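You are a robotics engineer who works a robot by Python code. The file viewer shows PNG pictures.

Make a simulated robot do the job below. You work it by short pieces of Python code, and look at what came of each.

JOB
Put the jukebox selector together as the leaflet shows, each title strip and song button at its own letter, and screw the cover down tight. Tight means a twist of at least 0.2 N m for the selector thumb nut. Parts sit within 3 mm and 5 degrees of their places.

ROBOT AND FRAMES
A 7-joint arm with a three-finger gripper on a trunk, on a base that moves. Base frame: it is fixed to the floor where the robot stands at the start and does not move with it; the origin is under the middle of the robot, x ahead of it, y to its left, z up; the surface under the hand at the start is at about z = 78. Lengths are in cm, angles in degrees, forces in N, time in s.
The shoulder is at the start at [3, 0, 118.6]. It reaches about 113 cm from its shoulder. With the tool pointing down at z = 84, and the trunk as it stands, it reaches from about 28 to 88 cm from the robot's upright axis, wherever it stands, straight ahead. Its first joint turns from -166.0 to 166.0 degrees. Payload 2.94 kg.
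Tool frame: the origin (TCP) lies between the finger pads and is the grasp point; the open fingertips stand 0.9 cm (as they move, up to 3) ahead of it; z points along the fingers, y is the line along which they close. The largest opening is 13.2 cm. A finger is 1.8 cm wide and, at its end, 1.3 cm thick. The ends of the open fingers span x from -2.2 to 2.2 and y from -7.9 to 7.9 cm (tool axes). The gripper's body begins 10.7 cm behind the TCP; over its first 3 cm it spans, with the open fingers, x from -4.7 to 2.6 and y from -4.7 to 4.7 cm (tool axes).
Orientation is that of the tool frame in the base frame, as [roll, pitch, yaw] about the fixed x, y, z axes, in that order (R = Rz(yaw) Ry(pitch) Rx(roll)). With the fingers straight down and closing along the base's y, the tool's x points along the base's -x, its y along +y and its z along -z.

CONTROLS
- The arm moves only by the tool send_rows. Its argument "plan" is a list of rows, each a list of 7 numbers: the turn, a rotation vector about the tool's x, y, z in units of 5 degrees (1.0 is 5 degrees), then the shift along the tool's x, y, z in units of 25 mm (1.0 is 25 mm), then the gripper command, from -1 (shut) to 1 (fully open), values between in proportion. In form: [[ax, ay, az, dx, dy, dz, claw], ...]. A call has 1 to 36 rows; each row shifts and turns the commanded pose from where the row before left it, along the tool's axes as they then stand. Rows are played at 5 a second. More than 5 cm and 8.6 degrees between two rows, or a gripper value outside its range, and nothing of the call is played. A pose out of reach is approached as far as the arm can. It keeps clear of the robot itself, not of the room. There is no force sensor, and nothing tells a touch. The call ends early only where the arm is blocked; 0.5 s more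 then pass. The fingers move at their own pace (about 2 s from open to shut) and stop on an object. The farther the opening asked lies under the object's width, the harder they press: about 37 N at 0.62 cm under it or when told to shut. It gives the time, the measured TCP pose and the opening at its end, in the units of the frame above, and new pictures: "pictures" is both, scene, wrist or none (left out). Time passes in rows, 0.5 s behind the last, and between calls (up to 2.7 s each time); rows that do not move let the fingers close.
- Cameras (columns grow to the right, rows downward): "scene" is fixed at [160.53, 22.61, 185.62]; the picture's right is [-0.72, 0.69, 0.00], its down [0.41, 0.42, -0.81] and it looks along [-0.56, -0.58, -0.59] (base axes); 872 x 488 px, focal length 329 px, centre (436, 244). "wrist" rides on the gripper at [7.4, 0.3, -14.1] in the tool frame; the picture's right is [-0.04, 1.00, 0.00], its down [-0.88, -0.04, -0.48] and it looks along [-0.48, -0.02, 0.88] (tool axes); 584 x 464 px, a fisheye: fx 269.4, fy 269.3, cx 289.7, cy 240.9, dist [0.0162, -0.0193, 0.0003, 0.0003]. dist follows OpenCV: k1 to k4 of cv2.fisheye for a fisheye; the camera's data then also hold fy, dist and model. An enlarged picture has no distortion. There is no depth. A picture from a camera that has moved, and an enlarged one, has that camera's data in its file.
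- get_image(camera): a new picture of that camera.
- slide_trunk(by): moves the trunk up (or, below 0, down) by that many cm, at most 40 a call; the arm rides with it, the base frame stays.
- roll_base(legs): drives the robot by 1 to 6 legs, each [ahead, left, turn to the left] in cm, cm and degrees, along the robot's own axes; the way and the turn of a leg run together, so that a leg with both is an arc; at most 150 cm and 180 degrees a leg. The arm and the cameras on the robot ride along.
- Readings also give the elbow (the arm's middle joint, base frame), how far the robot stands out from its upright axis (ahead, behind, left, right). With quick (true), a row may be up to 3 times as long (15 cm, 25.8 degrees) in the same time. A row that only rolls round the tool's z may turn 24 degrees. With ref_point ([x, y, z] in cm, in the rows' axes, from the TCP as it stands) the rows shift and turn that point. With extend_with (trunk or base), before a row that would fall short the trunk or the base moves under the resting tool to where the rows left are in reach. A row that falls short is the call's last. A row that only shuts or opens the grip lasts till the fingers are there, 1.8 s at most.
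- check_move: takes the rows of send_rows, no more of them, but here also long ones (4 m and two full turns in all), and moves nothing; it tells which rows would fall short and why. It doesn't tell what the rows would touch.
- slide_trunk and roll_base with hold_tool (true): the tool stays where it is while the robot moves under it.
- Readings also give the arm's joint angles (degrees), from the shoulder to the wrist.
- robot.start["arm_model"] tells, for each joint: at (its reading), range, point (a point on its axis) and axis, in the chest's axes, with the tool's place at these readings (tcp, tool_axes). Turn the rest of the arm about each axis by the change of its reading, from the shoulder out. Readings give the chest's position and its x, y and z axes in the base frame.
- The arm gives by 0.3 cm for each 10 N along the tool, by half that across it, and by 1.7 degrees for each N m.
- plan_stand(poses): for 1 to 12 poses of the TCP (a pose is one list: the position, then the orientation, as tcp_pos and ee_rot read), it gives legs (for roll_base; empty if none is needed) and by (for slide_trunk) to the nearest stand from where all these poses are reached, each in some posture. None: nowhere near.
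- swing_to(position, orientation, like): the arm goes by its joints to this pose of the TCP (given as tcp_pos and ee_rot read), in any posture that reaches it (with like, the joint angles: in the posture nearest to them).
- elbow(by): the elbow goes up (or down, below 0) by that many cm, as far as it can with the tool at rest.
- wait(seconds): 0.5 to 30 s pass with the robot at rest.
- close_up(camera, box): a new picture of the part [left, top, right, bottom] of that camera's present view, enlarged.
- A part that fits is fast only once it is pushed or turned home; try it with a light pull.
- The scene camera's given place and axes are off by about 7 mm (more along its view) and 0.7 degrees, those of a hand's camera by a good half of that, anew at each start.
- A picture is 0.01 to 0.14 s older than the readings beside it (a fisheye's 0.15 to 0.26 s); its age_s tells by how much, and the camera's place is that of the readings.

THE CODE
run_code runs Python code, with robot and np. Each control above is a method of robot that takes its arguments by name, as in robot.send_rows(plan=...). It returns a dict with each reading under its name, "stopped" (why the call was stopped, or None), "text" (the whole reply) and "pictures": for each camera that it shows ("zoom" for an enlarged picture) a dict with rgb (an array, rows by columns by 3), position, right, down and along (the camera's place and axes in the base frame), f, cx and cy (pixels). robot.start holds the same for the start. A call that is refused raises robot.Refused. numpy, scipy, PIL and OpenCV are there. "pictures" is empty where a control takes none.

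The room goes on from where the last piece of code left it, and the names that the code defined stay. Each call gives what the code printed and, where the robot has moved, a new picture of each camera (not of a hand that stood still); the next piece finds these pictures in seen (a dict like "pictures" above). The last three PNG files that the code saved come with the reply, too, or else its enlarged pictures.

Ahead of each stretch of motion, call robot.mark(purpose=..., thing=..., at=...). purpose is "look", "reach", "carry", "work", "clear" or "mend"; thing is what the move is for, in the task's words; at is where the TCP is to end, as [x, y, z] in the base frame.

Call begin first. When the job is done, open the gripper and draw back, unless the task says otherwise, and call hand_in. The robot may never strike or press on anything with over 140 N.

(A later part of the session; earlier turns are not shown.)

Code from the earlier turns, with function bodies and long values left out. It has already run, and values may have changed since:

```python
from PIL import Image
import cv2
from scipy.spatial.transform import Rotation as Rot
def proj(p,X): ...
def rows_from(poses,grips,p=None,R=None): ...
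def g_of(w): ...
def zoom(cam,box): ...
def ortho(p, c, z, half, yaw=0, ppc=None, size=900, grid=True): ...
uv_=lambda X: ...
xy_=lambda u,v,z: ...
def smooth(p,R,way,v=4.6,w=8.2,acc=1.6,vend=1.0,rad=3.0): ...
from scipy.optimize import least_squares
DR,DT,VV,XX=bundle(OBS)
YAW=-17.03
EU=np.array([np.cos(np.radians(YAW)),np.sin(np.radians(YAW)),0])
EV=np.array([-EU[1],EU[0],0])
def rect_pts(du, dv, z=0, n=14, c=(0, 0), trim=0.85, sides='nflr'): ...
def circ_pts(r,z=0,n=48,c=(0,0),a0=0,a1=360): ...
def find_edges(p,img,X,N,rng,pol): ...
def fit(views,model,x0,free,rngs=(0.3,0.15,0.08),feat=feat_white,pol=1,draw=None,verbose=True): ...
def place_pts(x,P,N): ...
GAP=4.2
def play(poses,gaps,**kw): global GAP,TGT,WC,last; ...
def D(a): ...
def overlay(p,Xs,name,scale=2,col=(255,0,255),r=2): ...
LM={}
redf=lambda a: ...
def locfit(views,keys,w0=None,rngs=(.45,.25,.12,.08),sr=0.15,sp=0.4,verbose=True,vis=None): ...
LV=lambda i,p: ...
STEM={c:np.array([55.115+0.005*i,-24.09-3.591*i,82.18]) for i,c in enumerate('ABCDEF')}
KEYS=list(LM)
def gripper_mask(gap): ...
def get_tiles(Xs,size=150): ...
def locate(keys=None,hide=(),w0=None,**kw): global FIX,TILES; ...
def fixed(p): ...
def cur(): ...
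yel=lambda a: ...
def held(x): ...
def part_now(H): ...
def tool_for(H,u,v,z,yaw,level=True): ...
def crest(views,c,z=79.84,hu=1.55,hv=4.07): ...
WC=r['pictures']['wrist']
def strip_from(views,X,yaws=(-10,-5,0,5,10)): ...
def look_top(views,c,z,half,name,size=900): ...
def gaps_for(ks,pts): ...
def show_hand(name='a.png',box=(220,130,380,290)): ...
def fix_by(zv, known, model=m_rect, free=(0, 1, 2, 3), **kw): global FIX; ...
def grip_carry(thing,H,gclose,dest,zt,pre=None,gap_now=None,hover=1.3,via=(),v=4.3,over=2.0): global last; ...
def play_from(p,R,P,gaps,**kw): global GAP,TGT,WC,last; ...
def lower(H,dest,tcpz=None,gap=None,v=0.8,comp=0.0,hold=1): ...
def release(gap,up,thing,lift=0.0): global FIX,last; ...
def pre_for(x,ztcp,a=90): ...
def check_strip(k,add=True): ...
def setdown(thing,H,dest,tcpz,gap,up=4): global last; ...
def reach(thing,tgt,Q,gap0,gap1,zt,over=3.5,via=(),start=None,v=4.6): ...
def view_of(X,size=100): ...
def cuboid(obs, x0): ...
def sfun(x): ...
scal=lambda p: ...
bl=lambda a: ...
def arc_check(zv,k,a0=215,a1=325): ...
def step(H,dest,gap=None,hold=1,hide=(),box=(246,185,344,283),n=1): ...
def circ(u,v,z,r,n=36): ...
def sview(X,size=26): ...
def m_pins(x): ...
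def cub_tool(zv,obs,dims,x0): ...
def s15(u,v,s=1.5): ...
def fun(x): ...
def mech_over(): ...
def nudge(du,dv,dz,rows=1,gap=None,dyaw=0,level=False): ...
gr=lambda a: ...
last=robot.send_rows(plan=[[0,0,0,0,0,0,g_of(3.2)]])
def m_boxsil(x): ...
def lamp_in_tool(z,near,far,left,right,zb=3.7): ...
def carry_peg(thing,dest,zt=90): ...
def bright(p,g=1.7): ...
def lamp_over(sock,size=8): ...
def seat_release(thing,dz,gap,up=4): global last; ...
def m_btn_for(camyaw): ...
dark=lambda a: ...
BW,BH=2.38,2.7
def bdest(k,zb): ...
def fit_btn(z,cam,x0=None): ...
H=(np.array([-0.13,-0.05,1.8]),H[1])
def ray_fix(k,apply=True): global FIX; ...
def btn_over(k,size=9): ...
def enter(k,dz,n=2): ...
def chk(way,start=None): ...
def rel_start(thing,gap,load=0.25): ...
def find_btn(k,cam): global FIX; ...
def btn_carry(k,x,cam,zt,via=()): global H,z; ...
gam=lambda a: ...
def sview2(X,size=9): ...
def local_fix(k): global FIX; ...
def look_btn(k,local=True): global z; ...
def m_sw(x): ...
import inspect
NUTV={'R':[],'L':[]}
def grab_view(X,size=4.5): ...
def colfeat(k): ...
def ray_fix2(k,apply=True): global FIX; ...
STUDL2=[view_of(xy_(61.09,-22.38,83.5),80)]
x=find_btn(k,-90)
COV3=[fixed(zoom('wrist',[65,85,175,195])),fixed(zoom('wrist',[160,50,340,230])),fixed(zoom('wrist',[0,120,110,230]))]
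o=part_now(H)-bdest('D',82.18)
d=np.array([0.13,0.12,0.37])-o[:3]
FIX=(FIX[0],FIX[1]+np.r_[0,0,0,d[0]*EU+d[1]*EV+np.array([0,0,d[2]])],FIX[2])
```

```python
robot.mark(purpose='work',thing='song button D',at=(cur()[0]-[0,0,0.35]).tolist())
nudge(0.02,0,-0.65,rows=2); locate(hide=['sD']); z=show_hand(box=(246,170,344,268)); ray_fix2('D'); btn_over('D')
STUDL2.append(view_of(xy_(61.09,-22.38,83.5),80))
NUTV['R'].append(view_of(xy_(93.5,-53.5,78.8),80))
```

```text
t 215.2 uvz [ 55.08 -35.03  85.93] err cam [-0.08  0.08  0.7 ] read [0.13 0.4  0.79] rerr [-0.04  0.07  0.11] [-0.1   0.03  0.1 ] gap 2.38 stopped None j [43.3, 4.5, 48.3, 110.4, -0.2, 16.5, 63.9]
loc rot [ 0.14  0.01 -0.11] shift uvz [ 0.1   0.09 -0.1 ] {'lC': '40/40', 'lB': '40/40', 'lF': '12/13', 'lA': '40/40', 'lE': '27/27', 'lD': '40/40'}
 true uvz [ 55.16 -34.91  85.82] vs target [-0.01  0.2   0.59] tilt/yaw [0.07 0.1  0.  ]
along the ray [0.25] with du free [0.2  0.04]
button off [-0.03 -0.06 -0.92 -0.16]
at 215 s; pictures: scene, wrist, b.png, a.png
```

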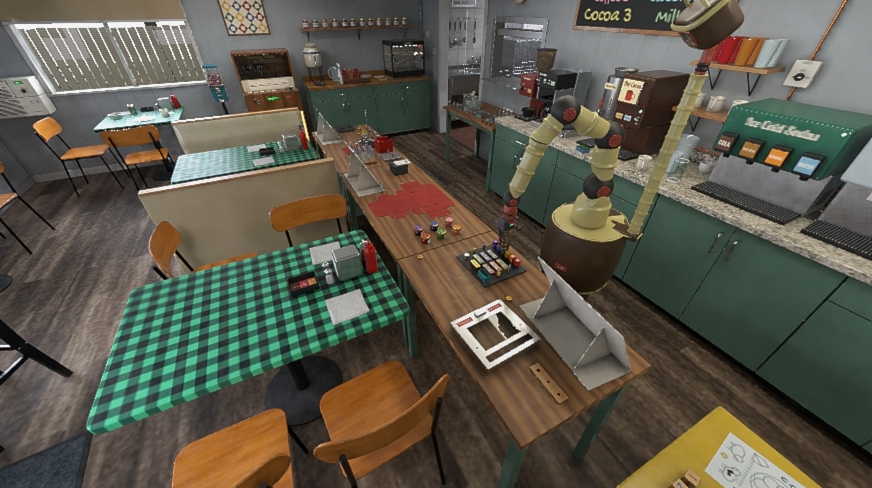

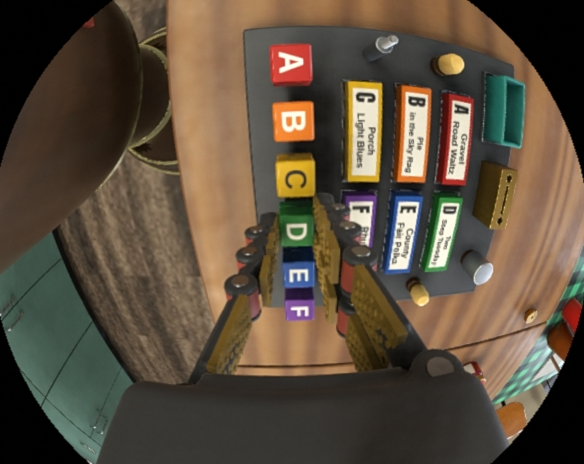

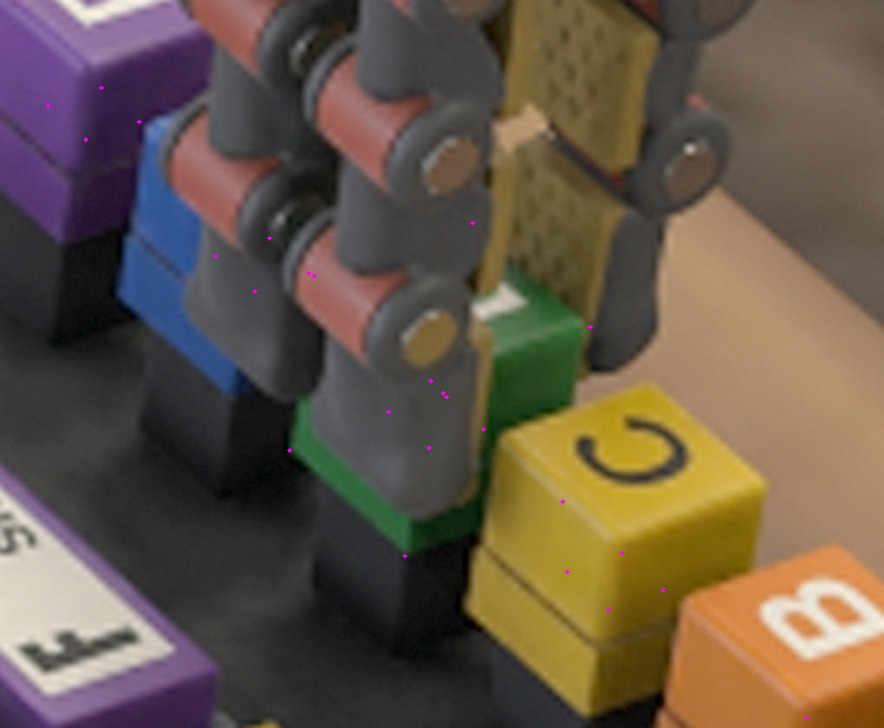

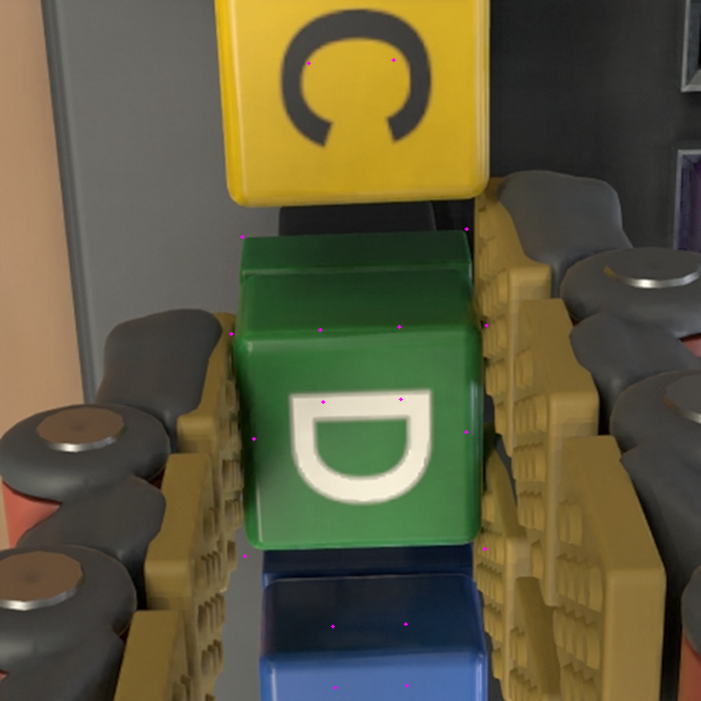

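```python
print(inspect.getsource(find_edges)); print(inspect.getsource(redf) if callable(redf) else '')
SCa=sview2(xy_(95,-4.5,82),26); SCb=sview2(xy_(81,-5.5,82),26); SCc=sview2(xy_(99,8,82),26); SCd=sview2(xy_(77.5,6.5,82),26); SCk=sview2(xy_(88.8,-5,83),26)
def m_lab(x,which=(1,-1)):
    P=[];N=[]
    for s in which:
        a,b=rect_pts(x[4],x[5],c=(x[6],s*x[7])); P.append(a);N.append(b)
    return place_pts(x,np.vstack(P),np.vstack(N))
x0=[88.2,7.24,81.85,-86.36,2.16,6.94,12.44,7.5]
xs=fit([SCa,SCb],m_lab,x0,[0,1,3,4,5,7],feat=redf,pol=0,rngs=(.4,.2,.1),draw='a.png')
xw=fit([COV3[1],COV3[2]],m_lab,xs,[0,1,2,3],feat=redf,pol=0,rngs=(.5,.25,.1))
xw2=fit([COV3[1]],lambda x:m_lab(x,(1,)),xs,[0,1,2,3],feat=redf,pol=0,rngs=(.5,.25,.1),draw='b.png')
Image.fromarray(np.hstack([COV3[0]['rgb'],cv2.resize(SCk['rgb'],(1044,584))])).save('c.png')
```

```text
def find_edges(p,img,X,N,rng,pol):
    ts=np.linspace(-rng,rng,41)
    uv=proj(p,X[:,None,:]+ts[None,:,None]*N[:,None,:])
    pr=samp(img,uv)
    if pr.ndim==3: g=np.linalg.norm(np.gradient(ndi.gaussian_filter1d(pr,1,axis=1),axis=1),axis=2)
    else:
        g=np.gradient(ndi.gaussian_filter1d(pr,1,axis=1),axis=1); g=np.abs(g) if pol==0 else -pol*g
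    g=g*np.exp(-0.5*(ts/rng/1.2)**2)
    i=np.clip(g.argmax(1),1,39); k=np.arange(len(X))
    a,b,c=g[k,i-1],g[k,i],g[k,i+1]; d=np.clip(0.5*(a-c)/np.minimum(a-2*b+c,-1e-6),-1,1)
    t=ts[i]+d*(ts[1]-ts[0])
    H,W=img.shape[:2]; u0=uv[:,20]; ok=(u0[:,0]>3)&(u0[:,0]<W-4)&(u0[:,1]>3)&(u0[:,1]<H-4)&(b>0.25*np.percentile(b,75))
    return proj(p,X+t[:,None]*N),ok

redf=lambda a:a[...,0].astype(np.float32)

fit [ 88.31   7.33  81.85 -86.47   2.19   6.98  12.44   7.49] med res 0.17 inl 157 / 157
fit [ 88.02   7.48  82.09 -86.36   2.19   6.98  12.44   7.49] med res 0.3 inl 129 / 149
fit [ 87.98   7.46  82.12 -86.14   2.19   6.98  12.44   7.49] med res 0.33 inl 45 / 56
at 215 s; pictures: a.png, b.png, c.png
```

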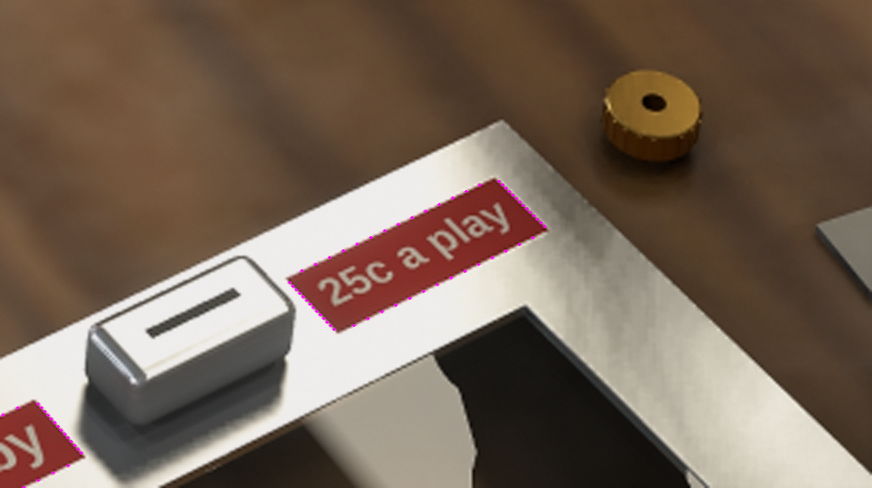

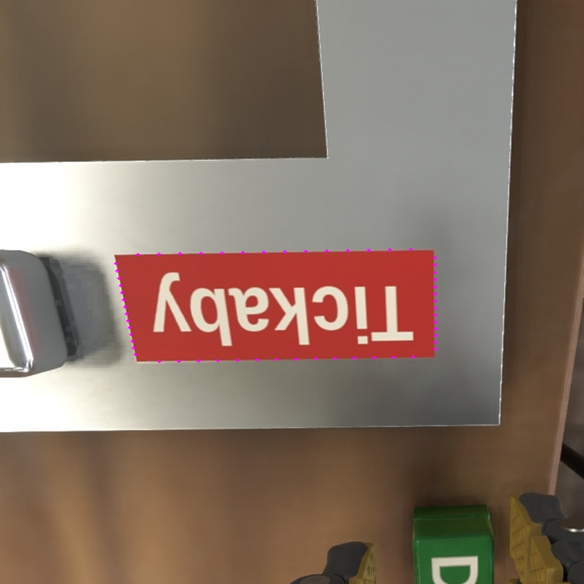

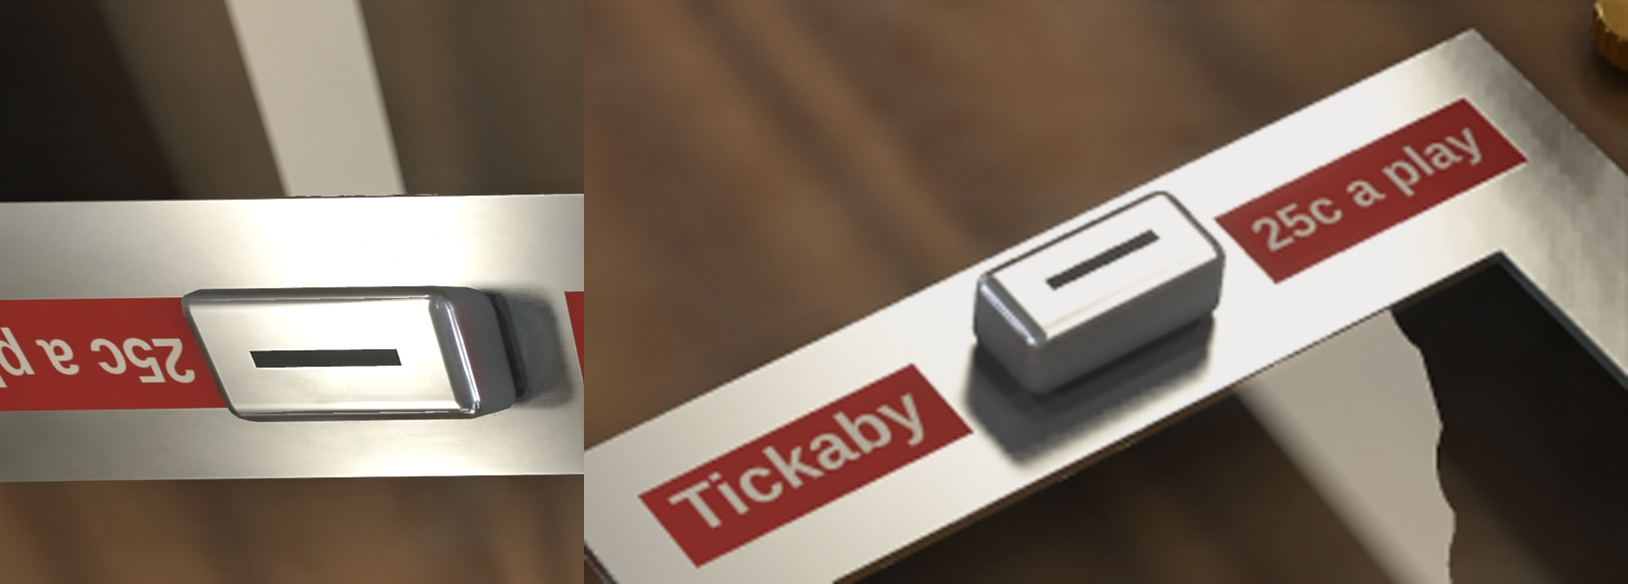

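```python
g1=lambda a:a.astype(np.float32).mean(2)
CZ=81.95
xs=fit([SCa,SCb],m_lab,[*xs[:2],CZ,xs[3],2.2,7.0,12.44,7.5],[0,1,3],feat=redf,pol=0,rngs=(.3,.15,.08))
def m_hole(y): return place_pts(xs,*circ_pts(y[2],c=(y[0],y[1])))
h1=fit([SCc],m_hole,[0,10.68,0.42],[0,1,2],feat=g1,pol=-1,rngs=(.3,.15,.08),draw='a.png')
h2=fit([SCd],m_hole,[0,-10.68,0.42],[0,1,2],feat=g1,pol=-1,rngs=(.3,.15,.08))
def m_slot(y): return place_pts(xs,*rect_pts(y[3],y[4],z=y[2],c=(y[0],y[1])))
ks=fit([SCk],m_slot,[12.44,0,1.8,0.35,2.8],[0,2,3,4],feat=g1,pol=-1,rngs=(.3,.15,.08),draw='b.png')
def m_slot2(y): return place_pts(xw,*rect_pts(y[3],y[4],z=y[2],c=(y[0],y[1])))
ks2=fit([COV3[0]],m_slot2,ks,[0,2,3,4],feat=g1,pol=-1,rngs=(.3,.15,.08))
im,f=ortho(COV3[0],place_pts(xw,np.array([[12.44,0,0]]),np.zeros((1,3)))[0][0],xw[2]+ks2[2]-0.25,4,YAW+xw[3],ppc=100); Image.fromarray(im).save('c.png')
```

```text
fit [ 88.37   7.4   81.95 -86.48   2.2    7.    12.44   7.5 ] med res 0.26 inl 156 / 157
fit [ 0.05 10.64  0.38] med res 0.16 inl 48 / 48
fit [  0.06 -10.7    0.39] med res 0.14 inl 48 / 48
fit [12.44  0.    1.99  0.31  2.79] med res 0.16 inl 56 / 56
fit [12.44  0.    1.96  0.29  2.8 ] med res 0.15 inl 56 / 56
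at 215 s; pictures: a.png, b.png, c.png
```

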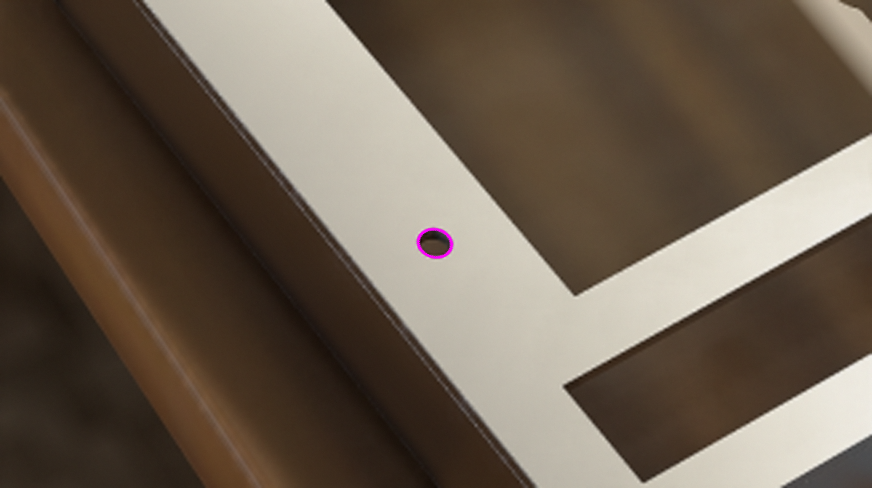

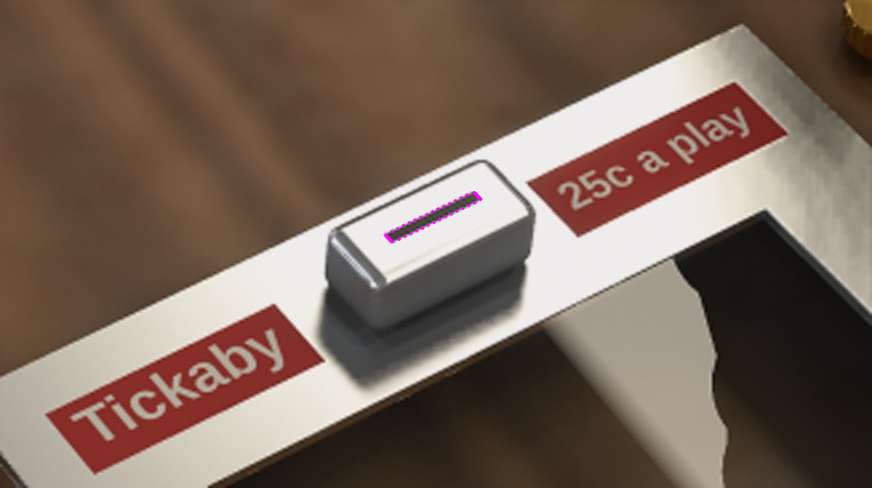

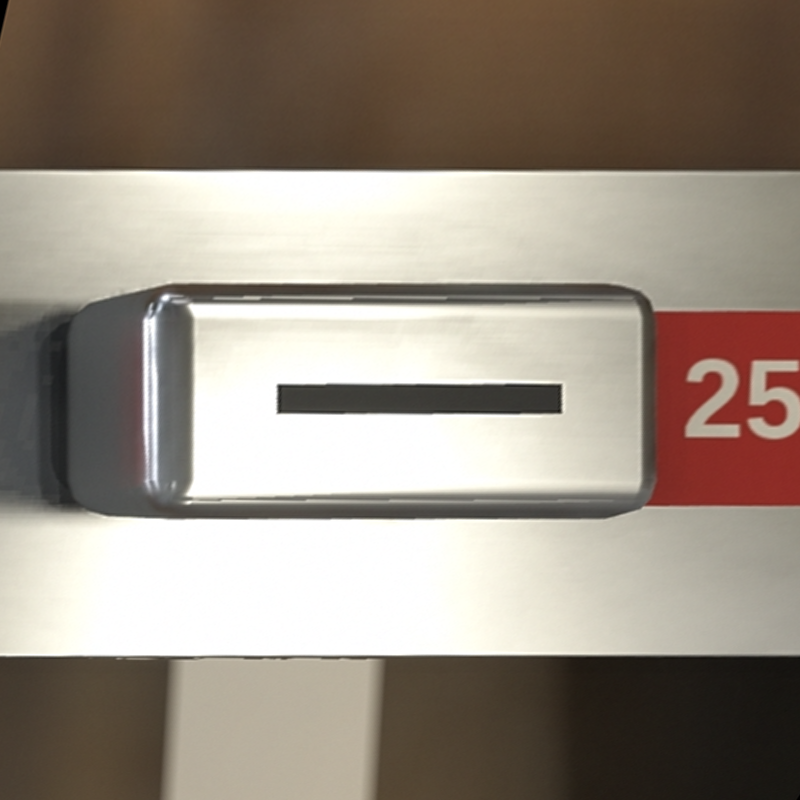

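```python
KU=12.385
xc=np.array([*uv_(place_pts(xs,np.array([[0.055,-0.03,0]]),np.zeros((1,3)))[0][0]),xs[3]])
KN=place_pts(xc,np.array([[KU,0,0]]),np.zeros((1,3)))[0][0]; print(xc,uv_(KN))
KN=KN-0.15*EU
s=rel_start('song button D',3.4,load=0.5); KEYS.remove('sD')
reach('cover',np.r_[KN[:2],86.5],D(xc[3]+90),3.4,4.1,90,start=s)
z=show_hand(box=(200,130,390,320))
```

```text
[ 88.34   7.34  81.95 -86.48] [89.1  -5.02 81.95]
released, gap 3.42 t 216.2
t 220.3 uvz [89.03 -4.81 86.9 ] err cam [0.08 0.21 0.4 ] rerr [-0.02 -0.21 -0.04] gap 4.12 stopped None j [6.3, 39.2, 29.0, 66.7, 0.2, 44.5, 7.2]
at 220 s; pictures: scene, wrist, a.png
```

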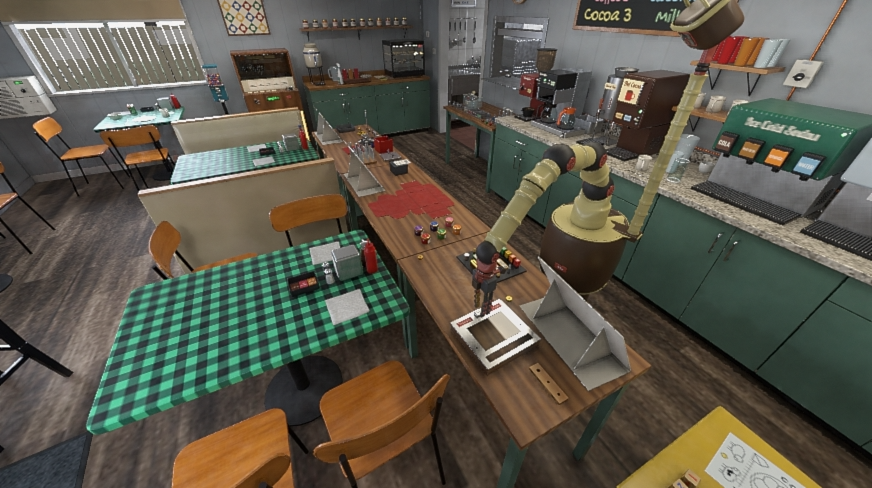

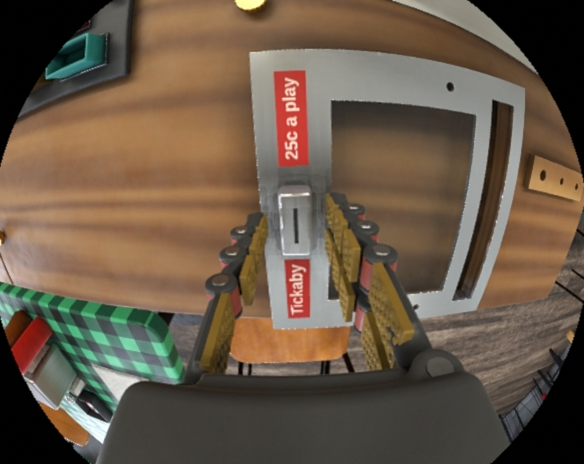

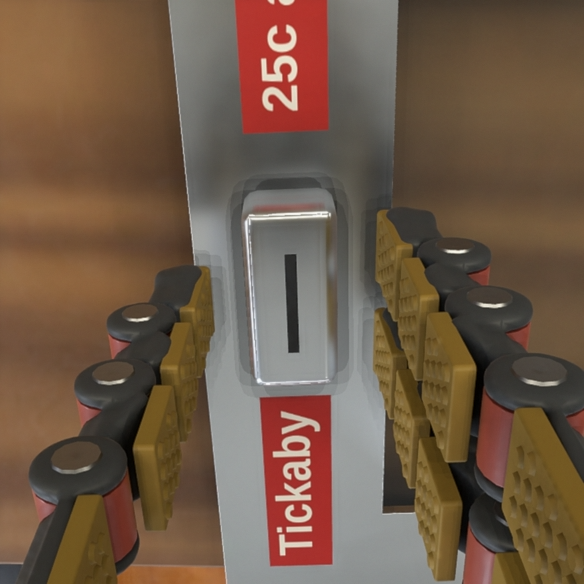

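```python
HV=10.68
def line_pts(a,b,n_,n=14):
    a=np.array(a,float);b=np.array(b,float); P=a+np.linspace(0,1,n)[:,None]*(b-a); return P,np.tile(np.array(n_,float),(n,1))
CM={'labR':rect_pts(2.2,7.0,c=(KU,-7.5)),'labL':rect_pts(2.2,7.0,c=(KU,7.5)),'slot':rect_pts(0.3,2.8,z=1.98,c=(KU,0),n=6),
    'holeR':circ_pts(0.39,c=(0,-HV),n=24),'holeL':circ_pts(0.39,c=(0,HV),n=24)}
def pose6(x):  # (u,v,z,yaw,tilt about u,tilt about v)
    return xy_(*x[:3]),Rot.from_euler('z',YAW+x[3],degrees=True)*Rot.from_rotvec([x[4],x[5],0],degrees=True)
def visf():
    m=gripper_mask(last['finger_gap']); W=fixed(WC)
    def vis(X):
        uv=np.round(proj(W,X)).astype(int); ok=(uv[:,0]>=0)&(uv[:,0]<584)&(uv[:,1]>=0)&(uv[:,1]<464)
        r=np.zeros(len(X),bool); r[ok]=m[uv[ok,1],uv[ok,0]]==0
        return r
    return vis
def cover_tiles(x,keys):
    t,R=pose6(x); W=fixed(WC); T={}
    for k in keys:
        uv=proj(W,t+R.apply(CM[k][0])); c=(uv.min(0)+uv.max(0))/2; s=max(80,(uv.max(0)-uv.min(0)).max()+16); c=np.clip(c,s/2,np.array([584,464])-s/2)
        T[k]=zoom('wrist',[c[0]-s/2,c[1]-s/2,c[0]+s/2,c[1]+s/2])
    return T
def cover_fit(x0,T,free=range(6),rngs=(.4,.2,.1,.06),draw=None,extra=()):
    x=np.array(x0,float); free=list(free); vis=visf(); V={k:fixed(T[k]) for k in T}
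    F={k:(redf(T[k]['rgb']) if False else T[k]['rgb'].astype(np.float32)) for k in T}
    for rng in rngs:
        t,R=pose6(x); E={}
        for k in T:
            X=t+R.apply(CM[k][0]); N=R.apply(CM[k][1]); e,ok=find_edges(V[k],F[k],X,N,min(rng,0.14) if k=='slot' else rng,0)
            if not k.startswith('hole'): ok&=vis(X)
            Tn=np.cross(N,R.apply([0,0,1.])); tt=proj(V[k],X+0.01*Tn)-proj(V[k],X); tt/=np.linalg.norm(tt,axis=1)[:,None]
            E[k]=(e,ok,np.stack([tt[:,1],-tt[:,0]],1))
        def parts(y):
            xx=x.copy(); xx[free]=y; t,R=pose6(xx)
            return {k:np.sum((proj(V[k],t+R.apply(CM[k][0]))-E[k][0])*E[k][2],1)[E[k][1]]*1500/V[k]['f'] for k in T}
        s=least_squares(lambda y:np.concatenate(list(parts(y).values())),x[free],loss='cauchy',f_scale=max(0.8,rng*12)); x[free]=s.x
    print('cover',x,{k:(len(r),round(float(np.median(np.abs(r))),2) if len(r) else None) for k,r in parts(s.x).items()})
    if draw:
        t,R=pose6(x); ims=[]
        for k in T:
            im=np.ascontiguousarray(T[k]['rgb']).copy()
            for u in proj(V[k],t+R.apply(CM[k][0])): cv2.circle(im,(int(round(u[0]*16)),int(round(u[1]*16))),20,(255,0,255),-1,cv2.LINE_AA,4)
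            ims.append(cv2.resize(im,(400,400),interpolation=cv2.INTER_AREA))
        Image.fromarray(np.hstack(ims)).save(draw)
    return x
FIX=None
x6=np.r_[xc,0,0]; CT=cover_tiles(x6,['labR','labL','slot','holeR','holeL'])
x6=cover_fit(x6,{k:CT[k] for k in ['labR','labL','slot']},free=range(4),rngs=(.5,.3,.15))
x6=cover_fit(x6,CT,draw='a.png',rngs=(.25,.15,.08))
```

```text
cover [ 88.5    7.48  81.8  -86.37   0.     0.  ] {'labR': (56, 0.12), 'labL': (56, 0.1), 'slot': (24, 0.21)}
cover [ 88.5    7.48  81.79 -86.35   0.06  -0.05] {'labR': (56, 0.19), 'labL': (56, 0.14), 'slot': (24, 0.23), 'holeR': (24, 1.42), 'holeL': (17, 0.71)}
at 220 s; pictures: a.png
```

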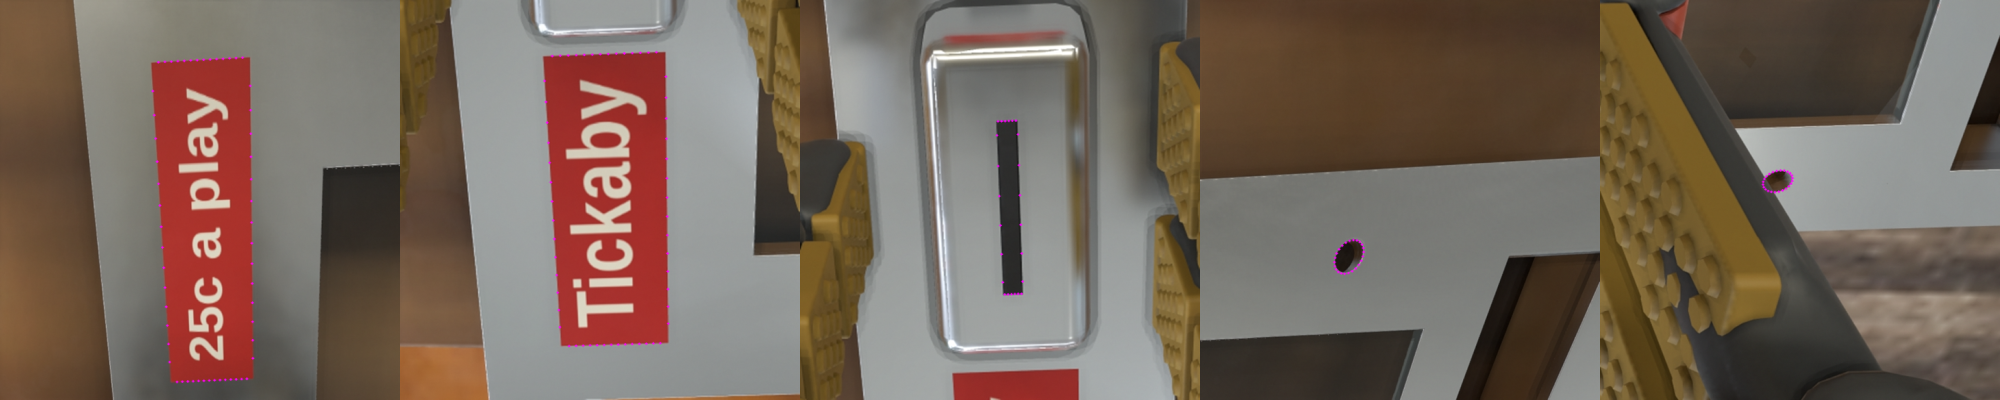

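```python
t,R=pose6(x6)
for k,v0 in(('holeR',-HV),('holeL',HV)):
    def mh(y):
        P,N=circ_pts(y[2],c=(y[0],y[1]),n=36); return t+R.apply(P),R.apply(N)
    fit([fixed(CT[k])],mh,[0,v0,0.39],[0,1,2],feat=g1,pol=-1,rngs=(.2,.1))
LN={'winR':((-2.3,-8.78,0),(9.1,-8.78,0),(0,1,0)),'winN':((-2.77,-8.3,0),(-2.77,4,0),(1,0,0)),'winF':((9.58,-8.3,0),(9.58,-3,0),(-1,0,0)),
    'slotF':((-4.59,-10,0),(-4.59,8,0),(-1,0,0)),'outN':((-9.05,-12,0),(-9.05,10,0),(-1,0,0)),'outR':((-8.5,-12.56,0),(14,-12.56,0),(0,-1,0)),'slotN':((-7.44,-10,0),(-7.44,8,0),(1,0,0))}
for k,(a,b,n) in LN.items(): CM[k]=line_pts(a,b,n,24)
T2=cover_tiles(x6,list(LN))
for k in LN:
    P,N=CM[k]; s_=np.linspace(-1,1,24)[:,None]
    y=fit([fixed(T2[k])],lambda y:(t+R.apply(P+N*(y[0]+y[1]*s_)),R.apply(N)),[0,0],[0,1],feat=lambda a:a.astype(np.float32),pol=0,rngs=(.15,.08))
    print(k,y)
Image.fromarray(np.hstack([T2[k]['rgb'] for k in ['winR','winN','slotF']])).save('a.png')
```

```text
fit [  0.   -10.7    0.38] med res 0.21 inl 36 / 36
fit [-0.   10.68  0.38] med res 0.14 inl 26 / 28
fit [-0.02  0.  ] med res 0.14 inl 24 / 24
winR [-0.02  0.  ]
fit [-0.  0.] med res 0.18 inl 24 / 24
winN [-0.  0.]
fit [-0.01  0.  ] med res 0.14 inl 24 / 24
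winF [-0.01  0.  ]
fit [-0.03  0.  ] med res 0.12 inl 24 / 24
slotF [-0.03  0.  ]
fit [ 0.01 -0.  ] med res 0.07 inl 24 / 24
outN [ 0.01 -0.  ]
fit [ 0.05 -0.01] med res 0.13 inl 24 / 24
outR [ 0.05 -0.01]
fit [0.05 0.01] med res 0.05 inl 24 / 24
slotN [0.05 0.01]
at 220 s; pictures: a.png
```

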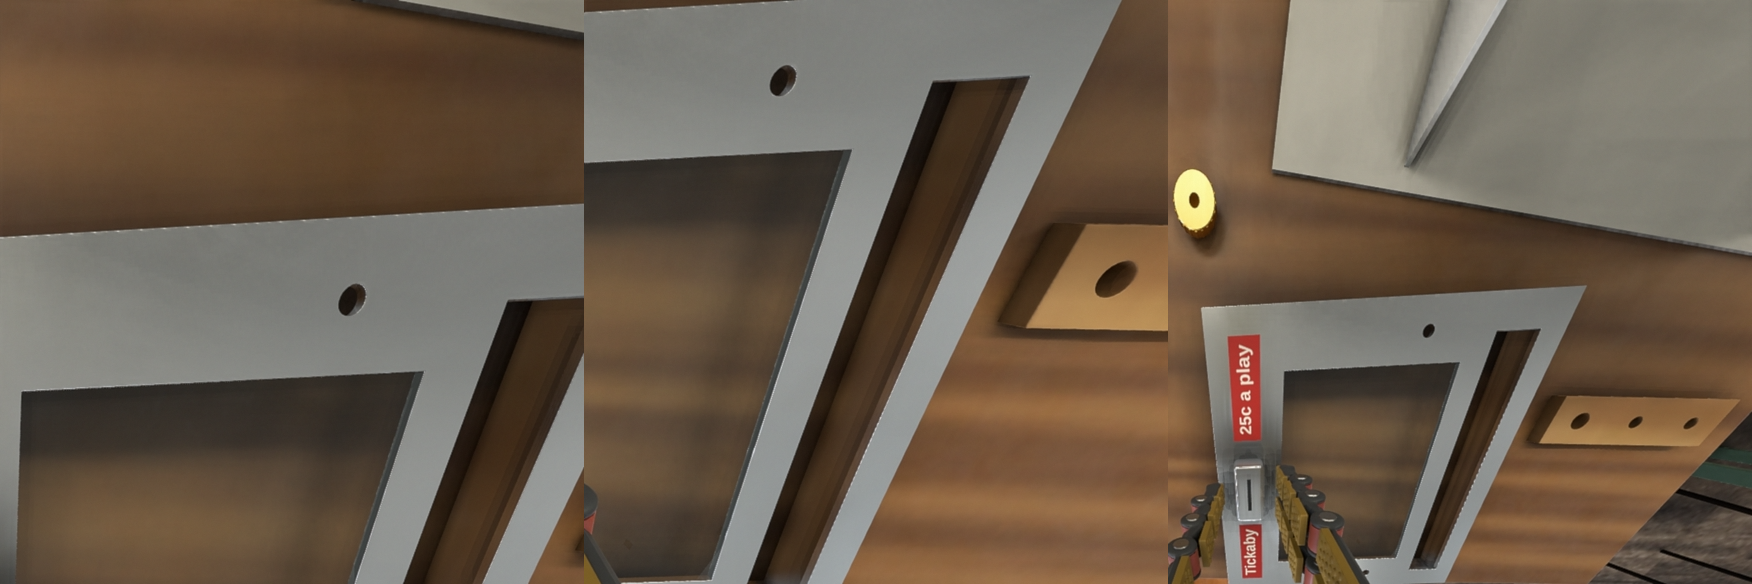

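```python
for k,o in dict(winR=-.02,winN=0,winF=-.01,slotF=-.03,outN=.01,outR=.05,slotN=.05).items(): CM[k]=(CM[k][0]+CM[k][1]*o,CM[k][1])
CM['holeR']=circ_pts(0.38,c=(0,-10.69),n=24); CM['holeL']=circ_pts(0.38,c=(0,10.69),n=24)
NUTV['L'].append(view_of(xy_(71.8,-10,78.8),80))
t,R=pose6(x6); KN=t+R.apply([KU,0,0])
q=np.r_[KN[:2],x6[2]+3.35]; Q=D(x6[3]+90)
P,_=smooth(*cur(),[(q,Q)],v=0.9,vend=0.3)
rows=rows_from(P+[P[-1]],[g_of(GAP)]*(len(P)+1))+[[0,0,0,0,0,0,g_of(1.6)]]
last=robot.send_rows(plan=rows); print(last['finger_gap'],uv_(np.array(last['tcp_pos'])))
HC=(Q.inv().apply(t-q),Q.inv()*R)
robot.mark(purpose='carry',thing='cover',at=xy_(61.095+KU,-33.06,86.6).tolist())
P,_=smooth(q,Q,[(q+[0,0,9.3],Q)],v=2.2,acc=0.6,vend=0.5)
play_from(q,Q,P,1.6)
def cover_guess():
    p,R=cur(); t=p+R.apply(HC[0]); Rc=R*HC[1]; e=Rc.as_euler('xyz',degrees=True); yaw=e[2]
    rv=(Rot.from_euler('z',-yaw,degrees=True)*Rc).as_rotvec(degrees=True)
    return np.array([*uv_(t),(yaw-YAW+180)%360-180,rv[0],rv[1]])
print(cover_guess())
```

```text
2.43 [89.08 -4.79 85.35]
t 224.9 uvz [89.15 -4.83 94.56] err cam [-0.14  0.05  0.13] rerr [-0.21  0.18  0.28] gap 2.43 stopped None j [6.2, 33.9, 26.6, 68.4, -0.3, 50.7, 7.2]
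[ 88.29   7.51  91.16 -86.07  -0.07  -0.3 ]
at 225 s; pictures: scene, wrist, 709_zoom.png
```

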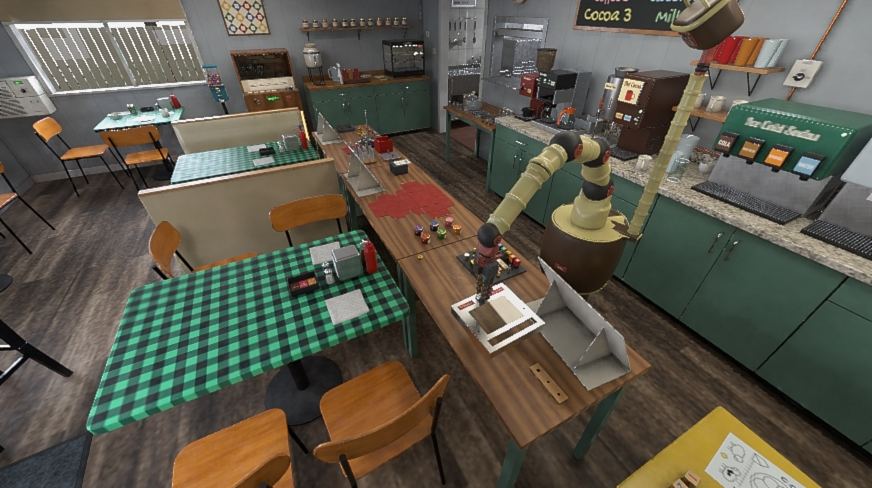

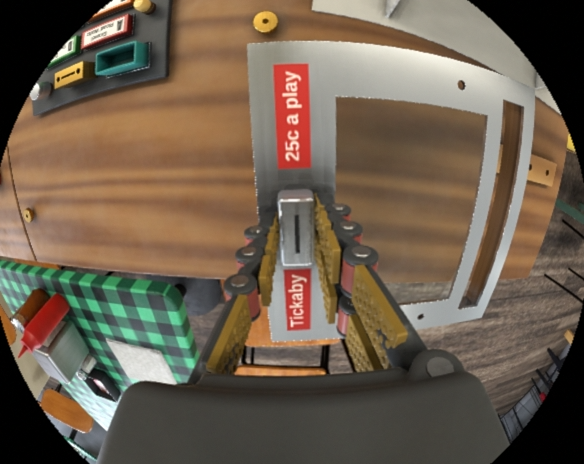

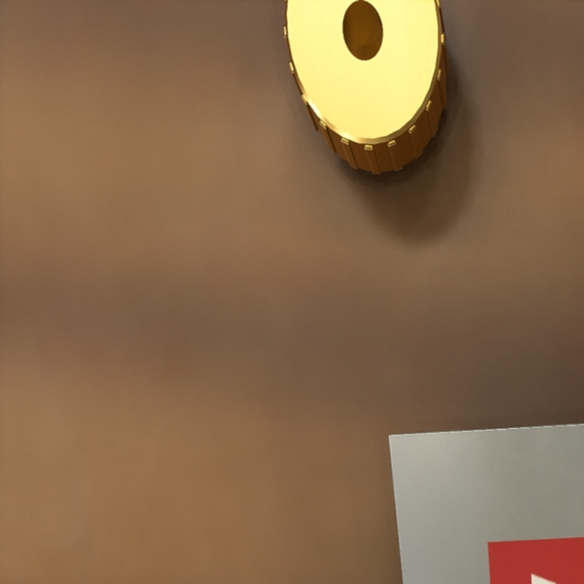

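```python
CK=['labR','labL','slot','holeR','holeL','winR','winN','slotF','outN','outR']
def measure_cover(draw='a.png',keys=CK,first=True):
    global HC,CT
    x=cover_guess(); CT=cover_tiles(x,keys)
    if first: x=cover_fit(x,{k:CT[k] for k in ['labR','labL','slot']},rngs=(.4,.2,.1))
    x=cover_fit(x,CT,rngs=(.25,.12,.07))
    cover_fit(x,{k:CT[k] for k in keys[:5]},free=[0],rngs=(.07,),draw=draw) if draw else None
    p,R=cur(); t,Rc=pose6(x); HC=(R.inv().apply(t-p),R.inv()*Rc); print('in tool',HC[0],(HC[1]*HC0[1].inv()).as_rotvec(degrees=True))
    return x
HC0=HC
x6=measure_cover()
NUTV['L'].append(view_of(xy_(71.8,-10,78.8),80)); NUTV['R'].append(view_of(xy_(93.5,-53.5,78.8),80))
def cover_tool(u,v,z,yaw=0):
    t,Rc=pose6([u,v,z,yaw,0,0]); R=Rc*HC[1].inv(); return t-R.apply(HC[0]),R
SL=np.array(XX['studL']);SR=np.array(XX['studR']); print(SL,SR)
p,R=cur()
qf,Qf=cover_tool(61.095,-33.06,89.3)
Qv=Rot.from_euler('z',-72,degrees=True)*Qf
way=[(xy_(89,-22,94.5),Qv),(np.r_[qf[:2],94.3],Qf),(qf,Qf)]
P,_=smooth(p,R,way,v=3.0,w=6.0,acc=0.7,vend=0.4,rad=3)
print(len(P))
CORN=np.array([[a,b,-3.8] for a in(-9.06,15.1) for b in(-12.6,12.6)])
for q,Q in P:
    C=uv_(q+Q.apply(HC[0]+HC[1].apply(CORN))) if False else np.array([uv_(q+Q.apply(HC[0]+HC[1].apply(c))) for c in CORN])
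    print(uv_(q).round(1),C[0].round(1),C[1].round(1),C[:,2].min().round(1))
```

```text
cover [ 88.37   7.44  90.98 -86.3    0.12  -1.31] {'labR': (56, 0.18), 'labL': (56, 0.18), 'slot': (24, 0.21)}
cover [ 88.37   7.44  90.96 -86.29   0.08  -1.42] {'labR': (56, 0.18), 'labL': (56, 0.18), 'slot': (24, 0.27), 'holeR': (24, 0.54), 'holeL': (24, 0.24), 'winR': (24, 1.12), 'winN': (24, 0.48), 'slotF': (24, 0.76), 'outN': (24, 0.37), 'outR': (20, 1.68)}
cover [ 88.37   7.44  90.96 -86.29   0.08  -1.42] {'labR': (56, 0.19), 'labL': (56, 0.18), 'slot': (24, 0.26), 'holeR': (24, 0.51), 'holeL': (24, 0.27)}
in tool [-0.07 12.31  3.55] [ 1.12 -0.15  0.22]
[ 51.86 -39.29  84.65] [ 45.61 -59.72  84.66]
22
[89.1 -6.  94.6] [74.9 14.2 87. ] [100.   16.2  87. ] 87.0
[89.1 -7.8 94.6] [74.3 12.  87. ] [99.4 14.7 87. ] 87.0
[ 89.1 -10.3  94.5] [73.6  9.  87.1] [98.5 12.6 87.1] 87.1
[ 89.1 -13.2  94.5] [72.8  5.5 87.2] [97.5 10.1 87.2] 87.2
[ 89.1 -16.1  94.5] [72.   1.9 87.2] [96.5  7.6 87.2] 87.2
[ 89.  -18.9  94.5] [71.2 -1.7 87.3] [95.5  5.1 87.3] 87.3
[ 88.6 -21.7  94.5] [69.6 -5.7 87.4] [93.3  2.7 87.4] 87.4
[ 87.4 -23.1  94.5] [66.9 -9.1 87.4] [89.7  1.7 87.4] 87.4
[ 86.2 -24.   94.5] [ 64.4 -12.1  87.4] [86.   0.9 87.4] 87.4
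[ 85.  -24.9  94.4] [ 62.  -15.2  87.3] [82.2 -0.2 87.3] 87.3
[ 83.7 -25.8  94.4] [ 60.  -18.5  87.3] [78.5 -1.4 87.3] 87.3
[ 82.5 -26.7  94.4] [ 58.1 -21.8  87.3] [74.9 -3.  87.3] 87.3
[ 81.2 -27.5  94.4] [ 56.5 -25.1  87.3] [71.3 -4.7 87.3] 87.3
[ 80.  -28.4  94.4] [ 55.1 -28.5  87.3] [67.8 -6.7 87.3] 87.3
[ 78.8 -29.3  94.4] [ 54.  -31.9  87.3] [64.5 -8.9 87.3] 87.3
[ 77.5 -30.2  94.4] [ 53.2 -35.2  87.3] [ 61.3 -11.4  87.3] 87.3
[ 76.3 -31.1  94.3] [ 52.6 -38.5  87.2] [ 58.3 -13.9  87.2] 87.2
[ 75.3 -31.8  94.3] [ 52.2 -41.2  87.2] [ 55.9 -16.2  87.2] 87.2
[ 74.4 -32.4  94.2] [ 52.1 -43.3  87.1] [ 54.  -18.2  87.1] 87.1
[ 73.8 -32.9  93.9] [ 52.  -44.9  86.8] [ 52.6 -19.8  86.8] 86.8
[ 73.5 -33.1  93.2] [ 52.  -45.7  86.1] [ 52.  -20.5  86.1] 86.1
[ 73.5 -33.1  92.6] [ 52.  -45.7  85.5] [ 52.  -20.5  85.5] 85.5
at 225 s; pictures: a.png
```

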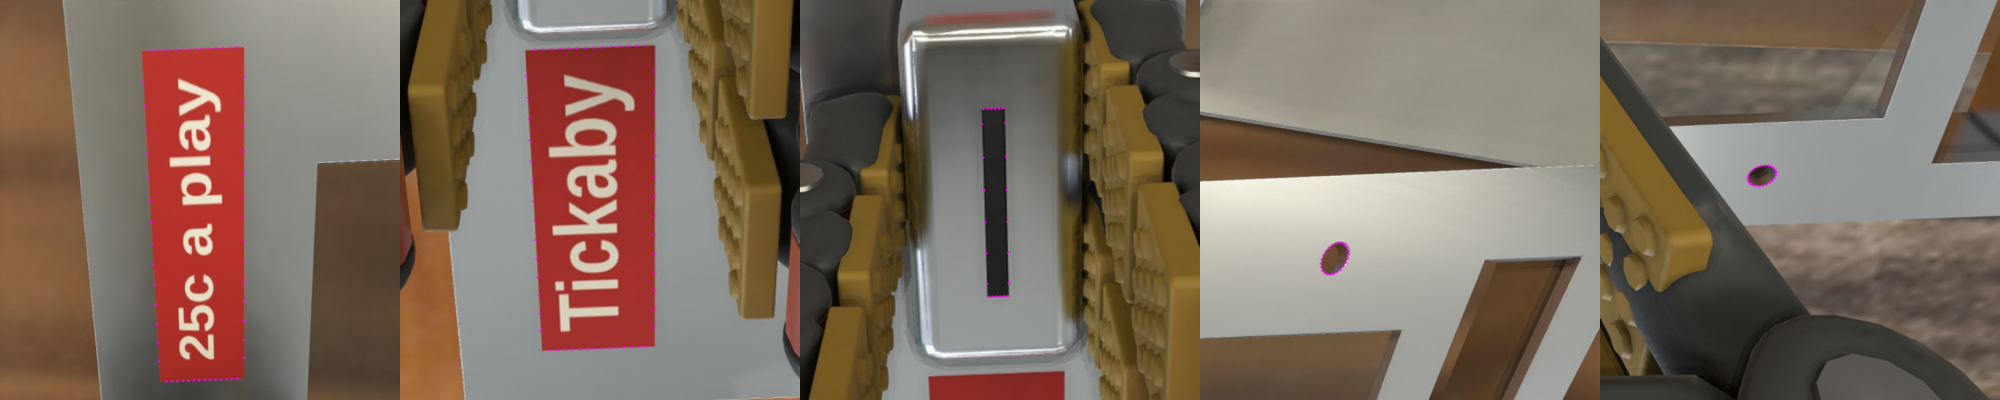

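```python
qf,Qf=cover_tool(61.095,-33.06,87.4)
Qv=Rot.from_euler('z',-72,degrees=True)*Qf
way=[(xy_(89.3,-22,94.5),Qv),(np.r_[qf[:2],94.5],Qf),(qf,Qf)]
P,_=smooth(*cur(),way,v=3.0,w=6.0,acc=0.7,vend=0.3,rad=2.4)
print([uv_(q).round(1) for q,_ in P[-7:]])
play(P+[P[-1]],1.6)
x6=measure_cover()
```

```text
[array([ 76.9, -30.7,  94.5]), array([ 75.6, -31.6,  94.5]), array([ 74.5, -32.3,  94.5]), array([ 73.7, -32.9,  93.7]), array([ 73.5, -33.1,  92.3]), array([ 73.5, -33.1,  91.2]), array([ 73.5, -33.1,  90.7])]
t 230.4 uvz [ 73.14 -32.96  90.57] err cam [-0.33  0.11 -0.13] read [-0.2  -0.08 -0.06] rerr [-0.04 -0.23 -0.24] [-0.07 -0.26 -0.19] gap 2.43 stopped None j [33.1, 17.7, 37.8, 89.8, -0.5, 35.3, -105.6]
cover [ 60.78 -32.88  87.22  -0.29   0.09  -0.27] {'labR': (56, 0.2), 'labL': (56, 0.11), 'slot': (24, 0.19)}
cover [ 60.78 -32.88  87.21  -0.29   0.11  -0.27] {'labR': (56, 0.26), 'labL': (56, 0.19), 'slot': (24, 0.22), 'holeR': (24, 1.71), 'holeL': (24, 0.81), 'winR': (24, 1.11), 'winN': (24, 0.33), 'slotF': (24, 0.93), 'outN': (24, 0.43), 'outR': (24, 1.47)}
cover [ 60.78 -32.88  87.21  -0.29   0.11  -0.27] {'labR': (56, 0.25), 'labL': (56, 0.17), 'slot': (24, 0.22), 'holeR': (24, 1.69), 'holeL': (24, 0.87)}
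in tool [-0.08 12.31  3.56] [ 1.16 -0.23  0.28]
at 230 s; pictures: scene, wrist, a.png
```

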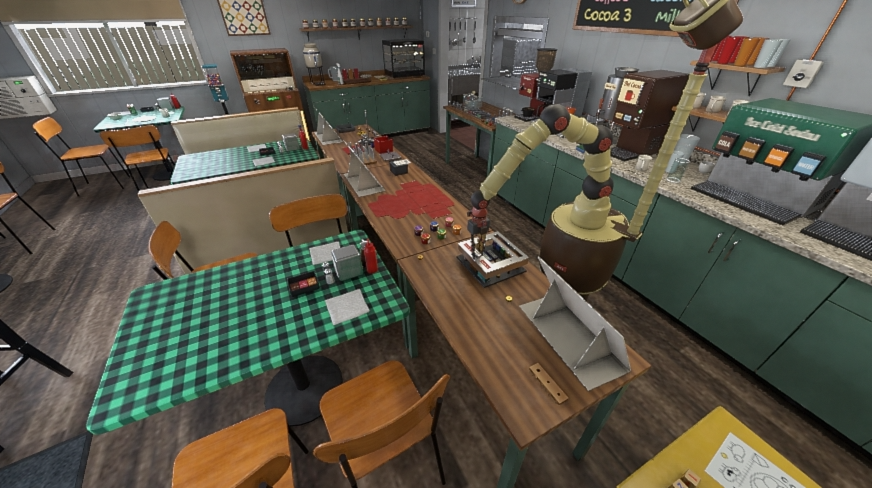

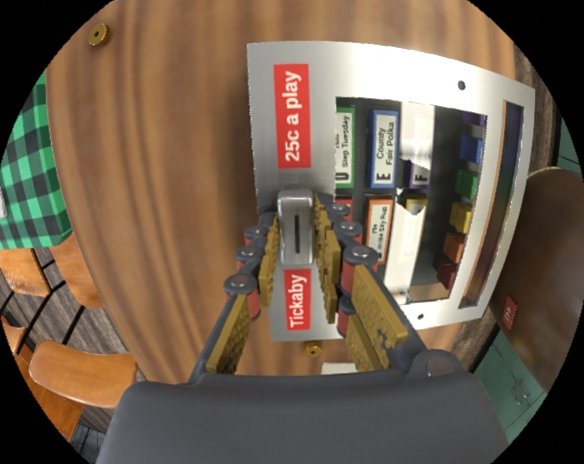

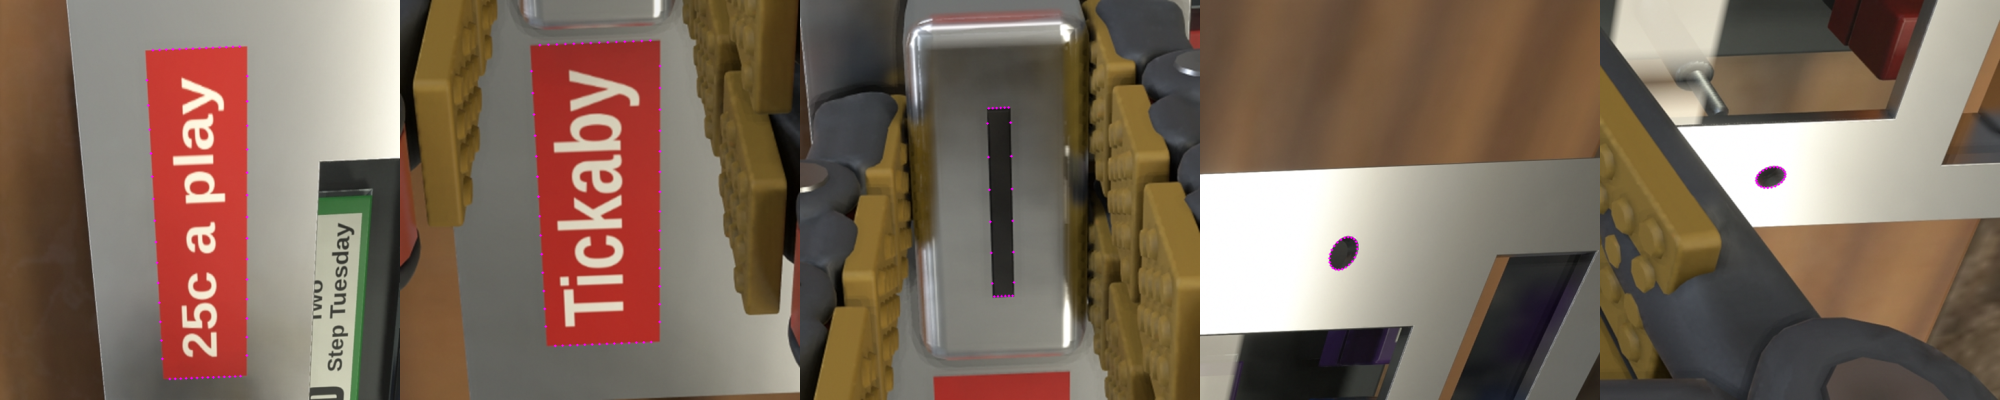

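```python
def through(X,x,m=0.25):
    t,R=pose6(x); c=R.inv().apply(fixed(WC)['position']-t); Xl=R.inv().apply(X-t); ok=np.ones(len(X),bool)
    for zz in(0,-0.35):
        s=(zz-c[2])/(Xl[:,2]-c[2]); I=c+s[:,None]*(Xl-c)
        ok&=(I[:,0]>-2.77+m)&(I[:,0]<9.58-m)&(np.abs(I[:,1])<8.78-m)
    return ok
def locate_thru(keys=('lA','lB','lC','lD','lE','lF'),**kw):
    global FIX,TILES
    FIX=None; xg=cover_guess(); v0=visf(); vis=lambda X:v0(X)&through(X,xg)
    keys=[k for k in keys if vis(LM[k][0]).sum()>=10]
    TILES=get_tiles([LM[k][0] for k in keys],size=110)
    w,c0=locfit(TILES,keys,vis=vis,**kw); FIX=(id(WC),w,c0); print('cover',cover_guess())
locate_thru()
zz=zoom('wrist',[320,80,530,320])
def pinpts(S):
    return np.array([S+[0,0,0]]+[S+np.array([0.3*np.cos(a),0.3*np.sin(a),-0.3]) for a in np.arange(8)*np.pi/4]+[S+np.array([0.6*np.cos(a),0.6*np.sin(a),-1.75]) for a in np.arange(8)*np.pi/4])
BP=np.array([xy_(STEM[j][0]+a*BW/2,STEM[j][1]+b*BW/2,81.38) for a in(1,) for b in(1,-1) for j in 'ABCDEF'])
overlay(bright(fixed(zz),1.3),np.vstack([LM[k][0] for k in KEYS]+[pinpts(SL),BP]),'a.png',1.8,r=1.3)
overlay(fixed(CT['holeL']),np.vstack([pinpts(SL),BP]),'b.png',1.5,r=1.3)
sv=sview2(xy_(65,-31,84),52); Image.fromarray(cv2.resize(sv['rgb'],None,fx=1.5,fy=1.5,interpolation=cv2.INTER_CUBIC)).save('c.png')
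```

```text
loc rot [-0.01 -0.07 -0.03] shift uvz [-0.07 -0.2  -0.15] {'lB': '20/20', 'lC': '32/32', 'lD': '22/22', 'lE': '40/40', 'lF': '33/33'}
cover [ 60.73 -33.07  87.05  -0.32   0.12  -0.34]
at 230 s; pictures: a.png, b.png, c.png
```

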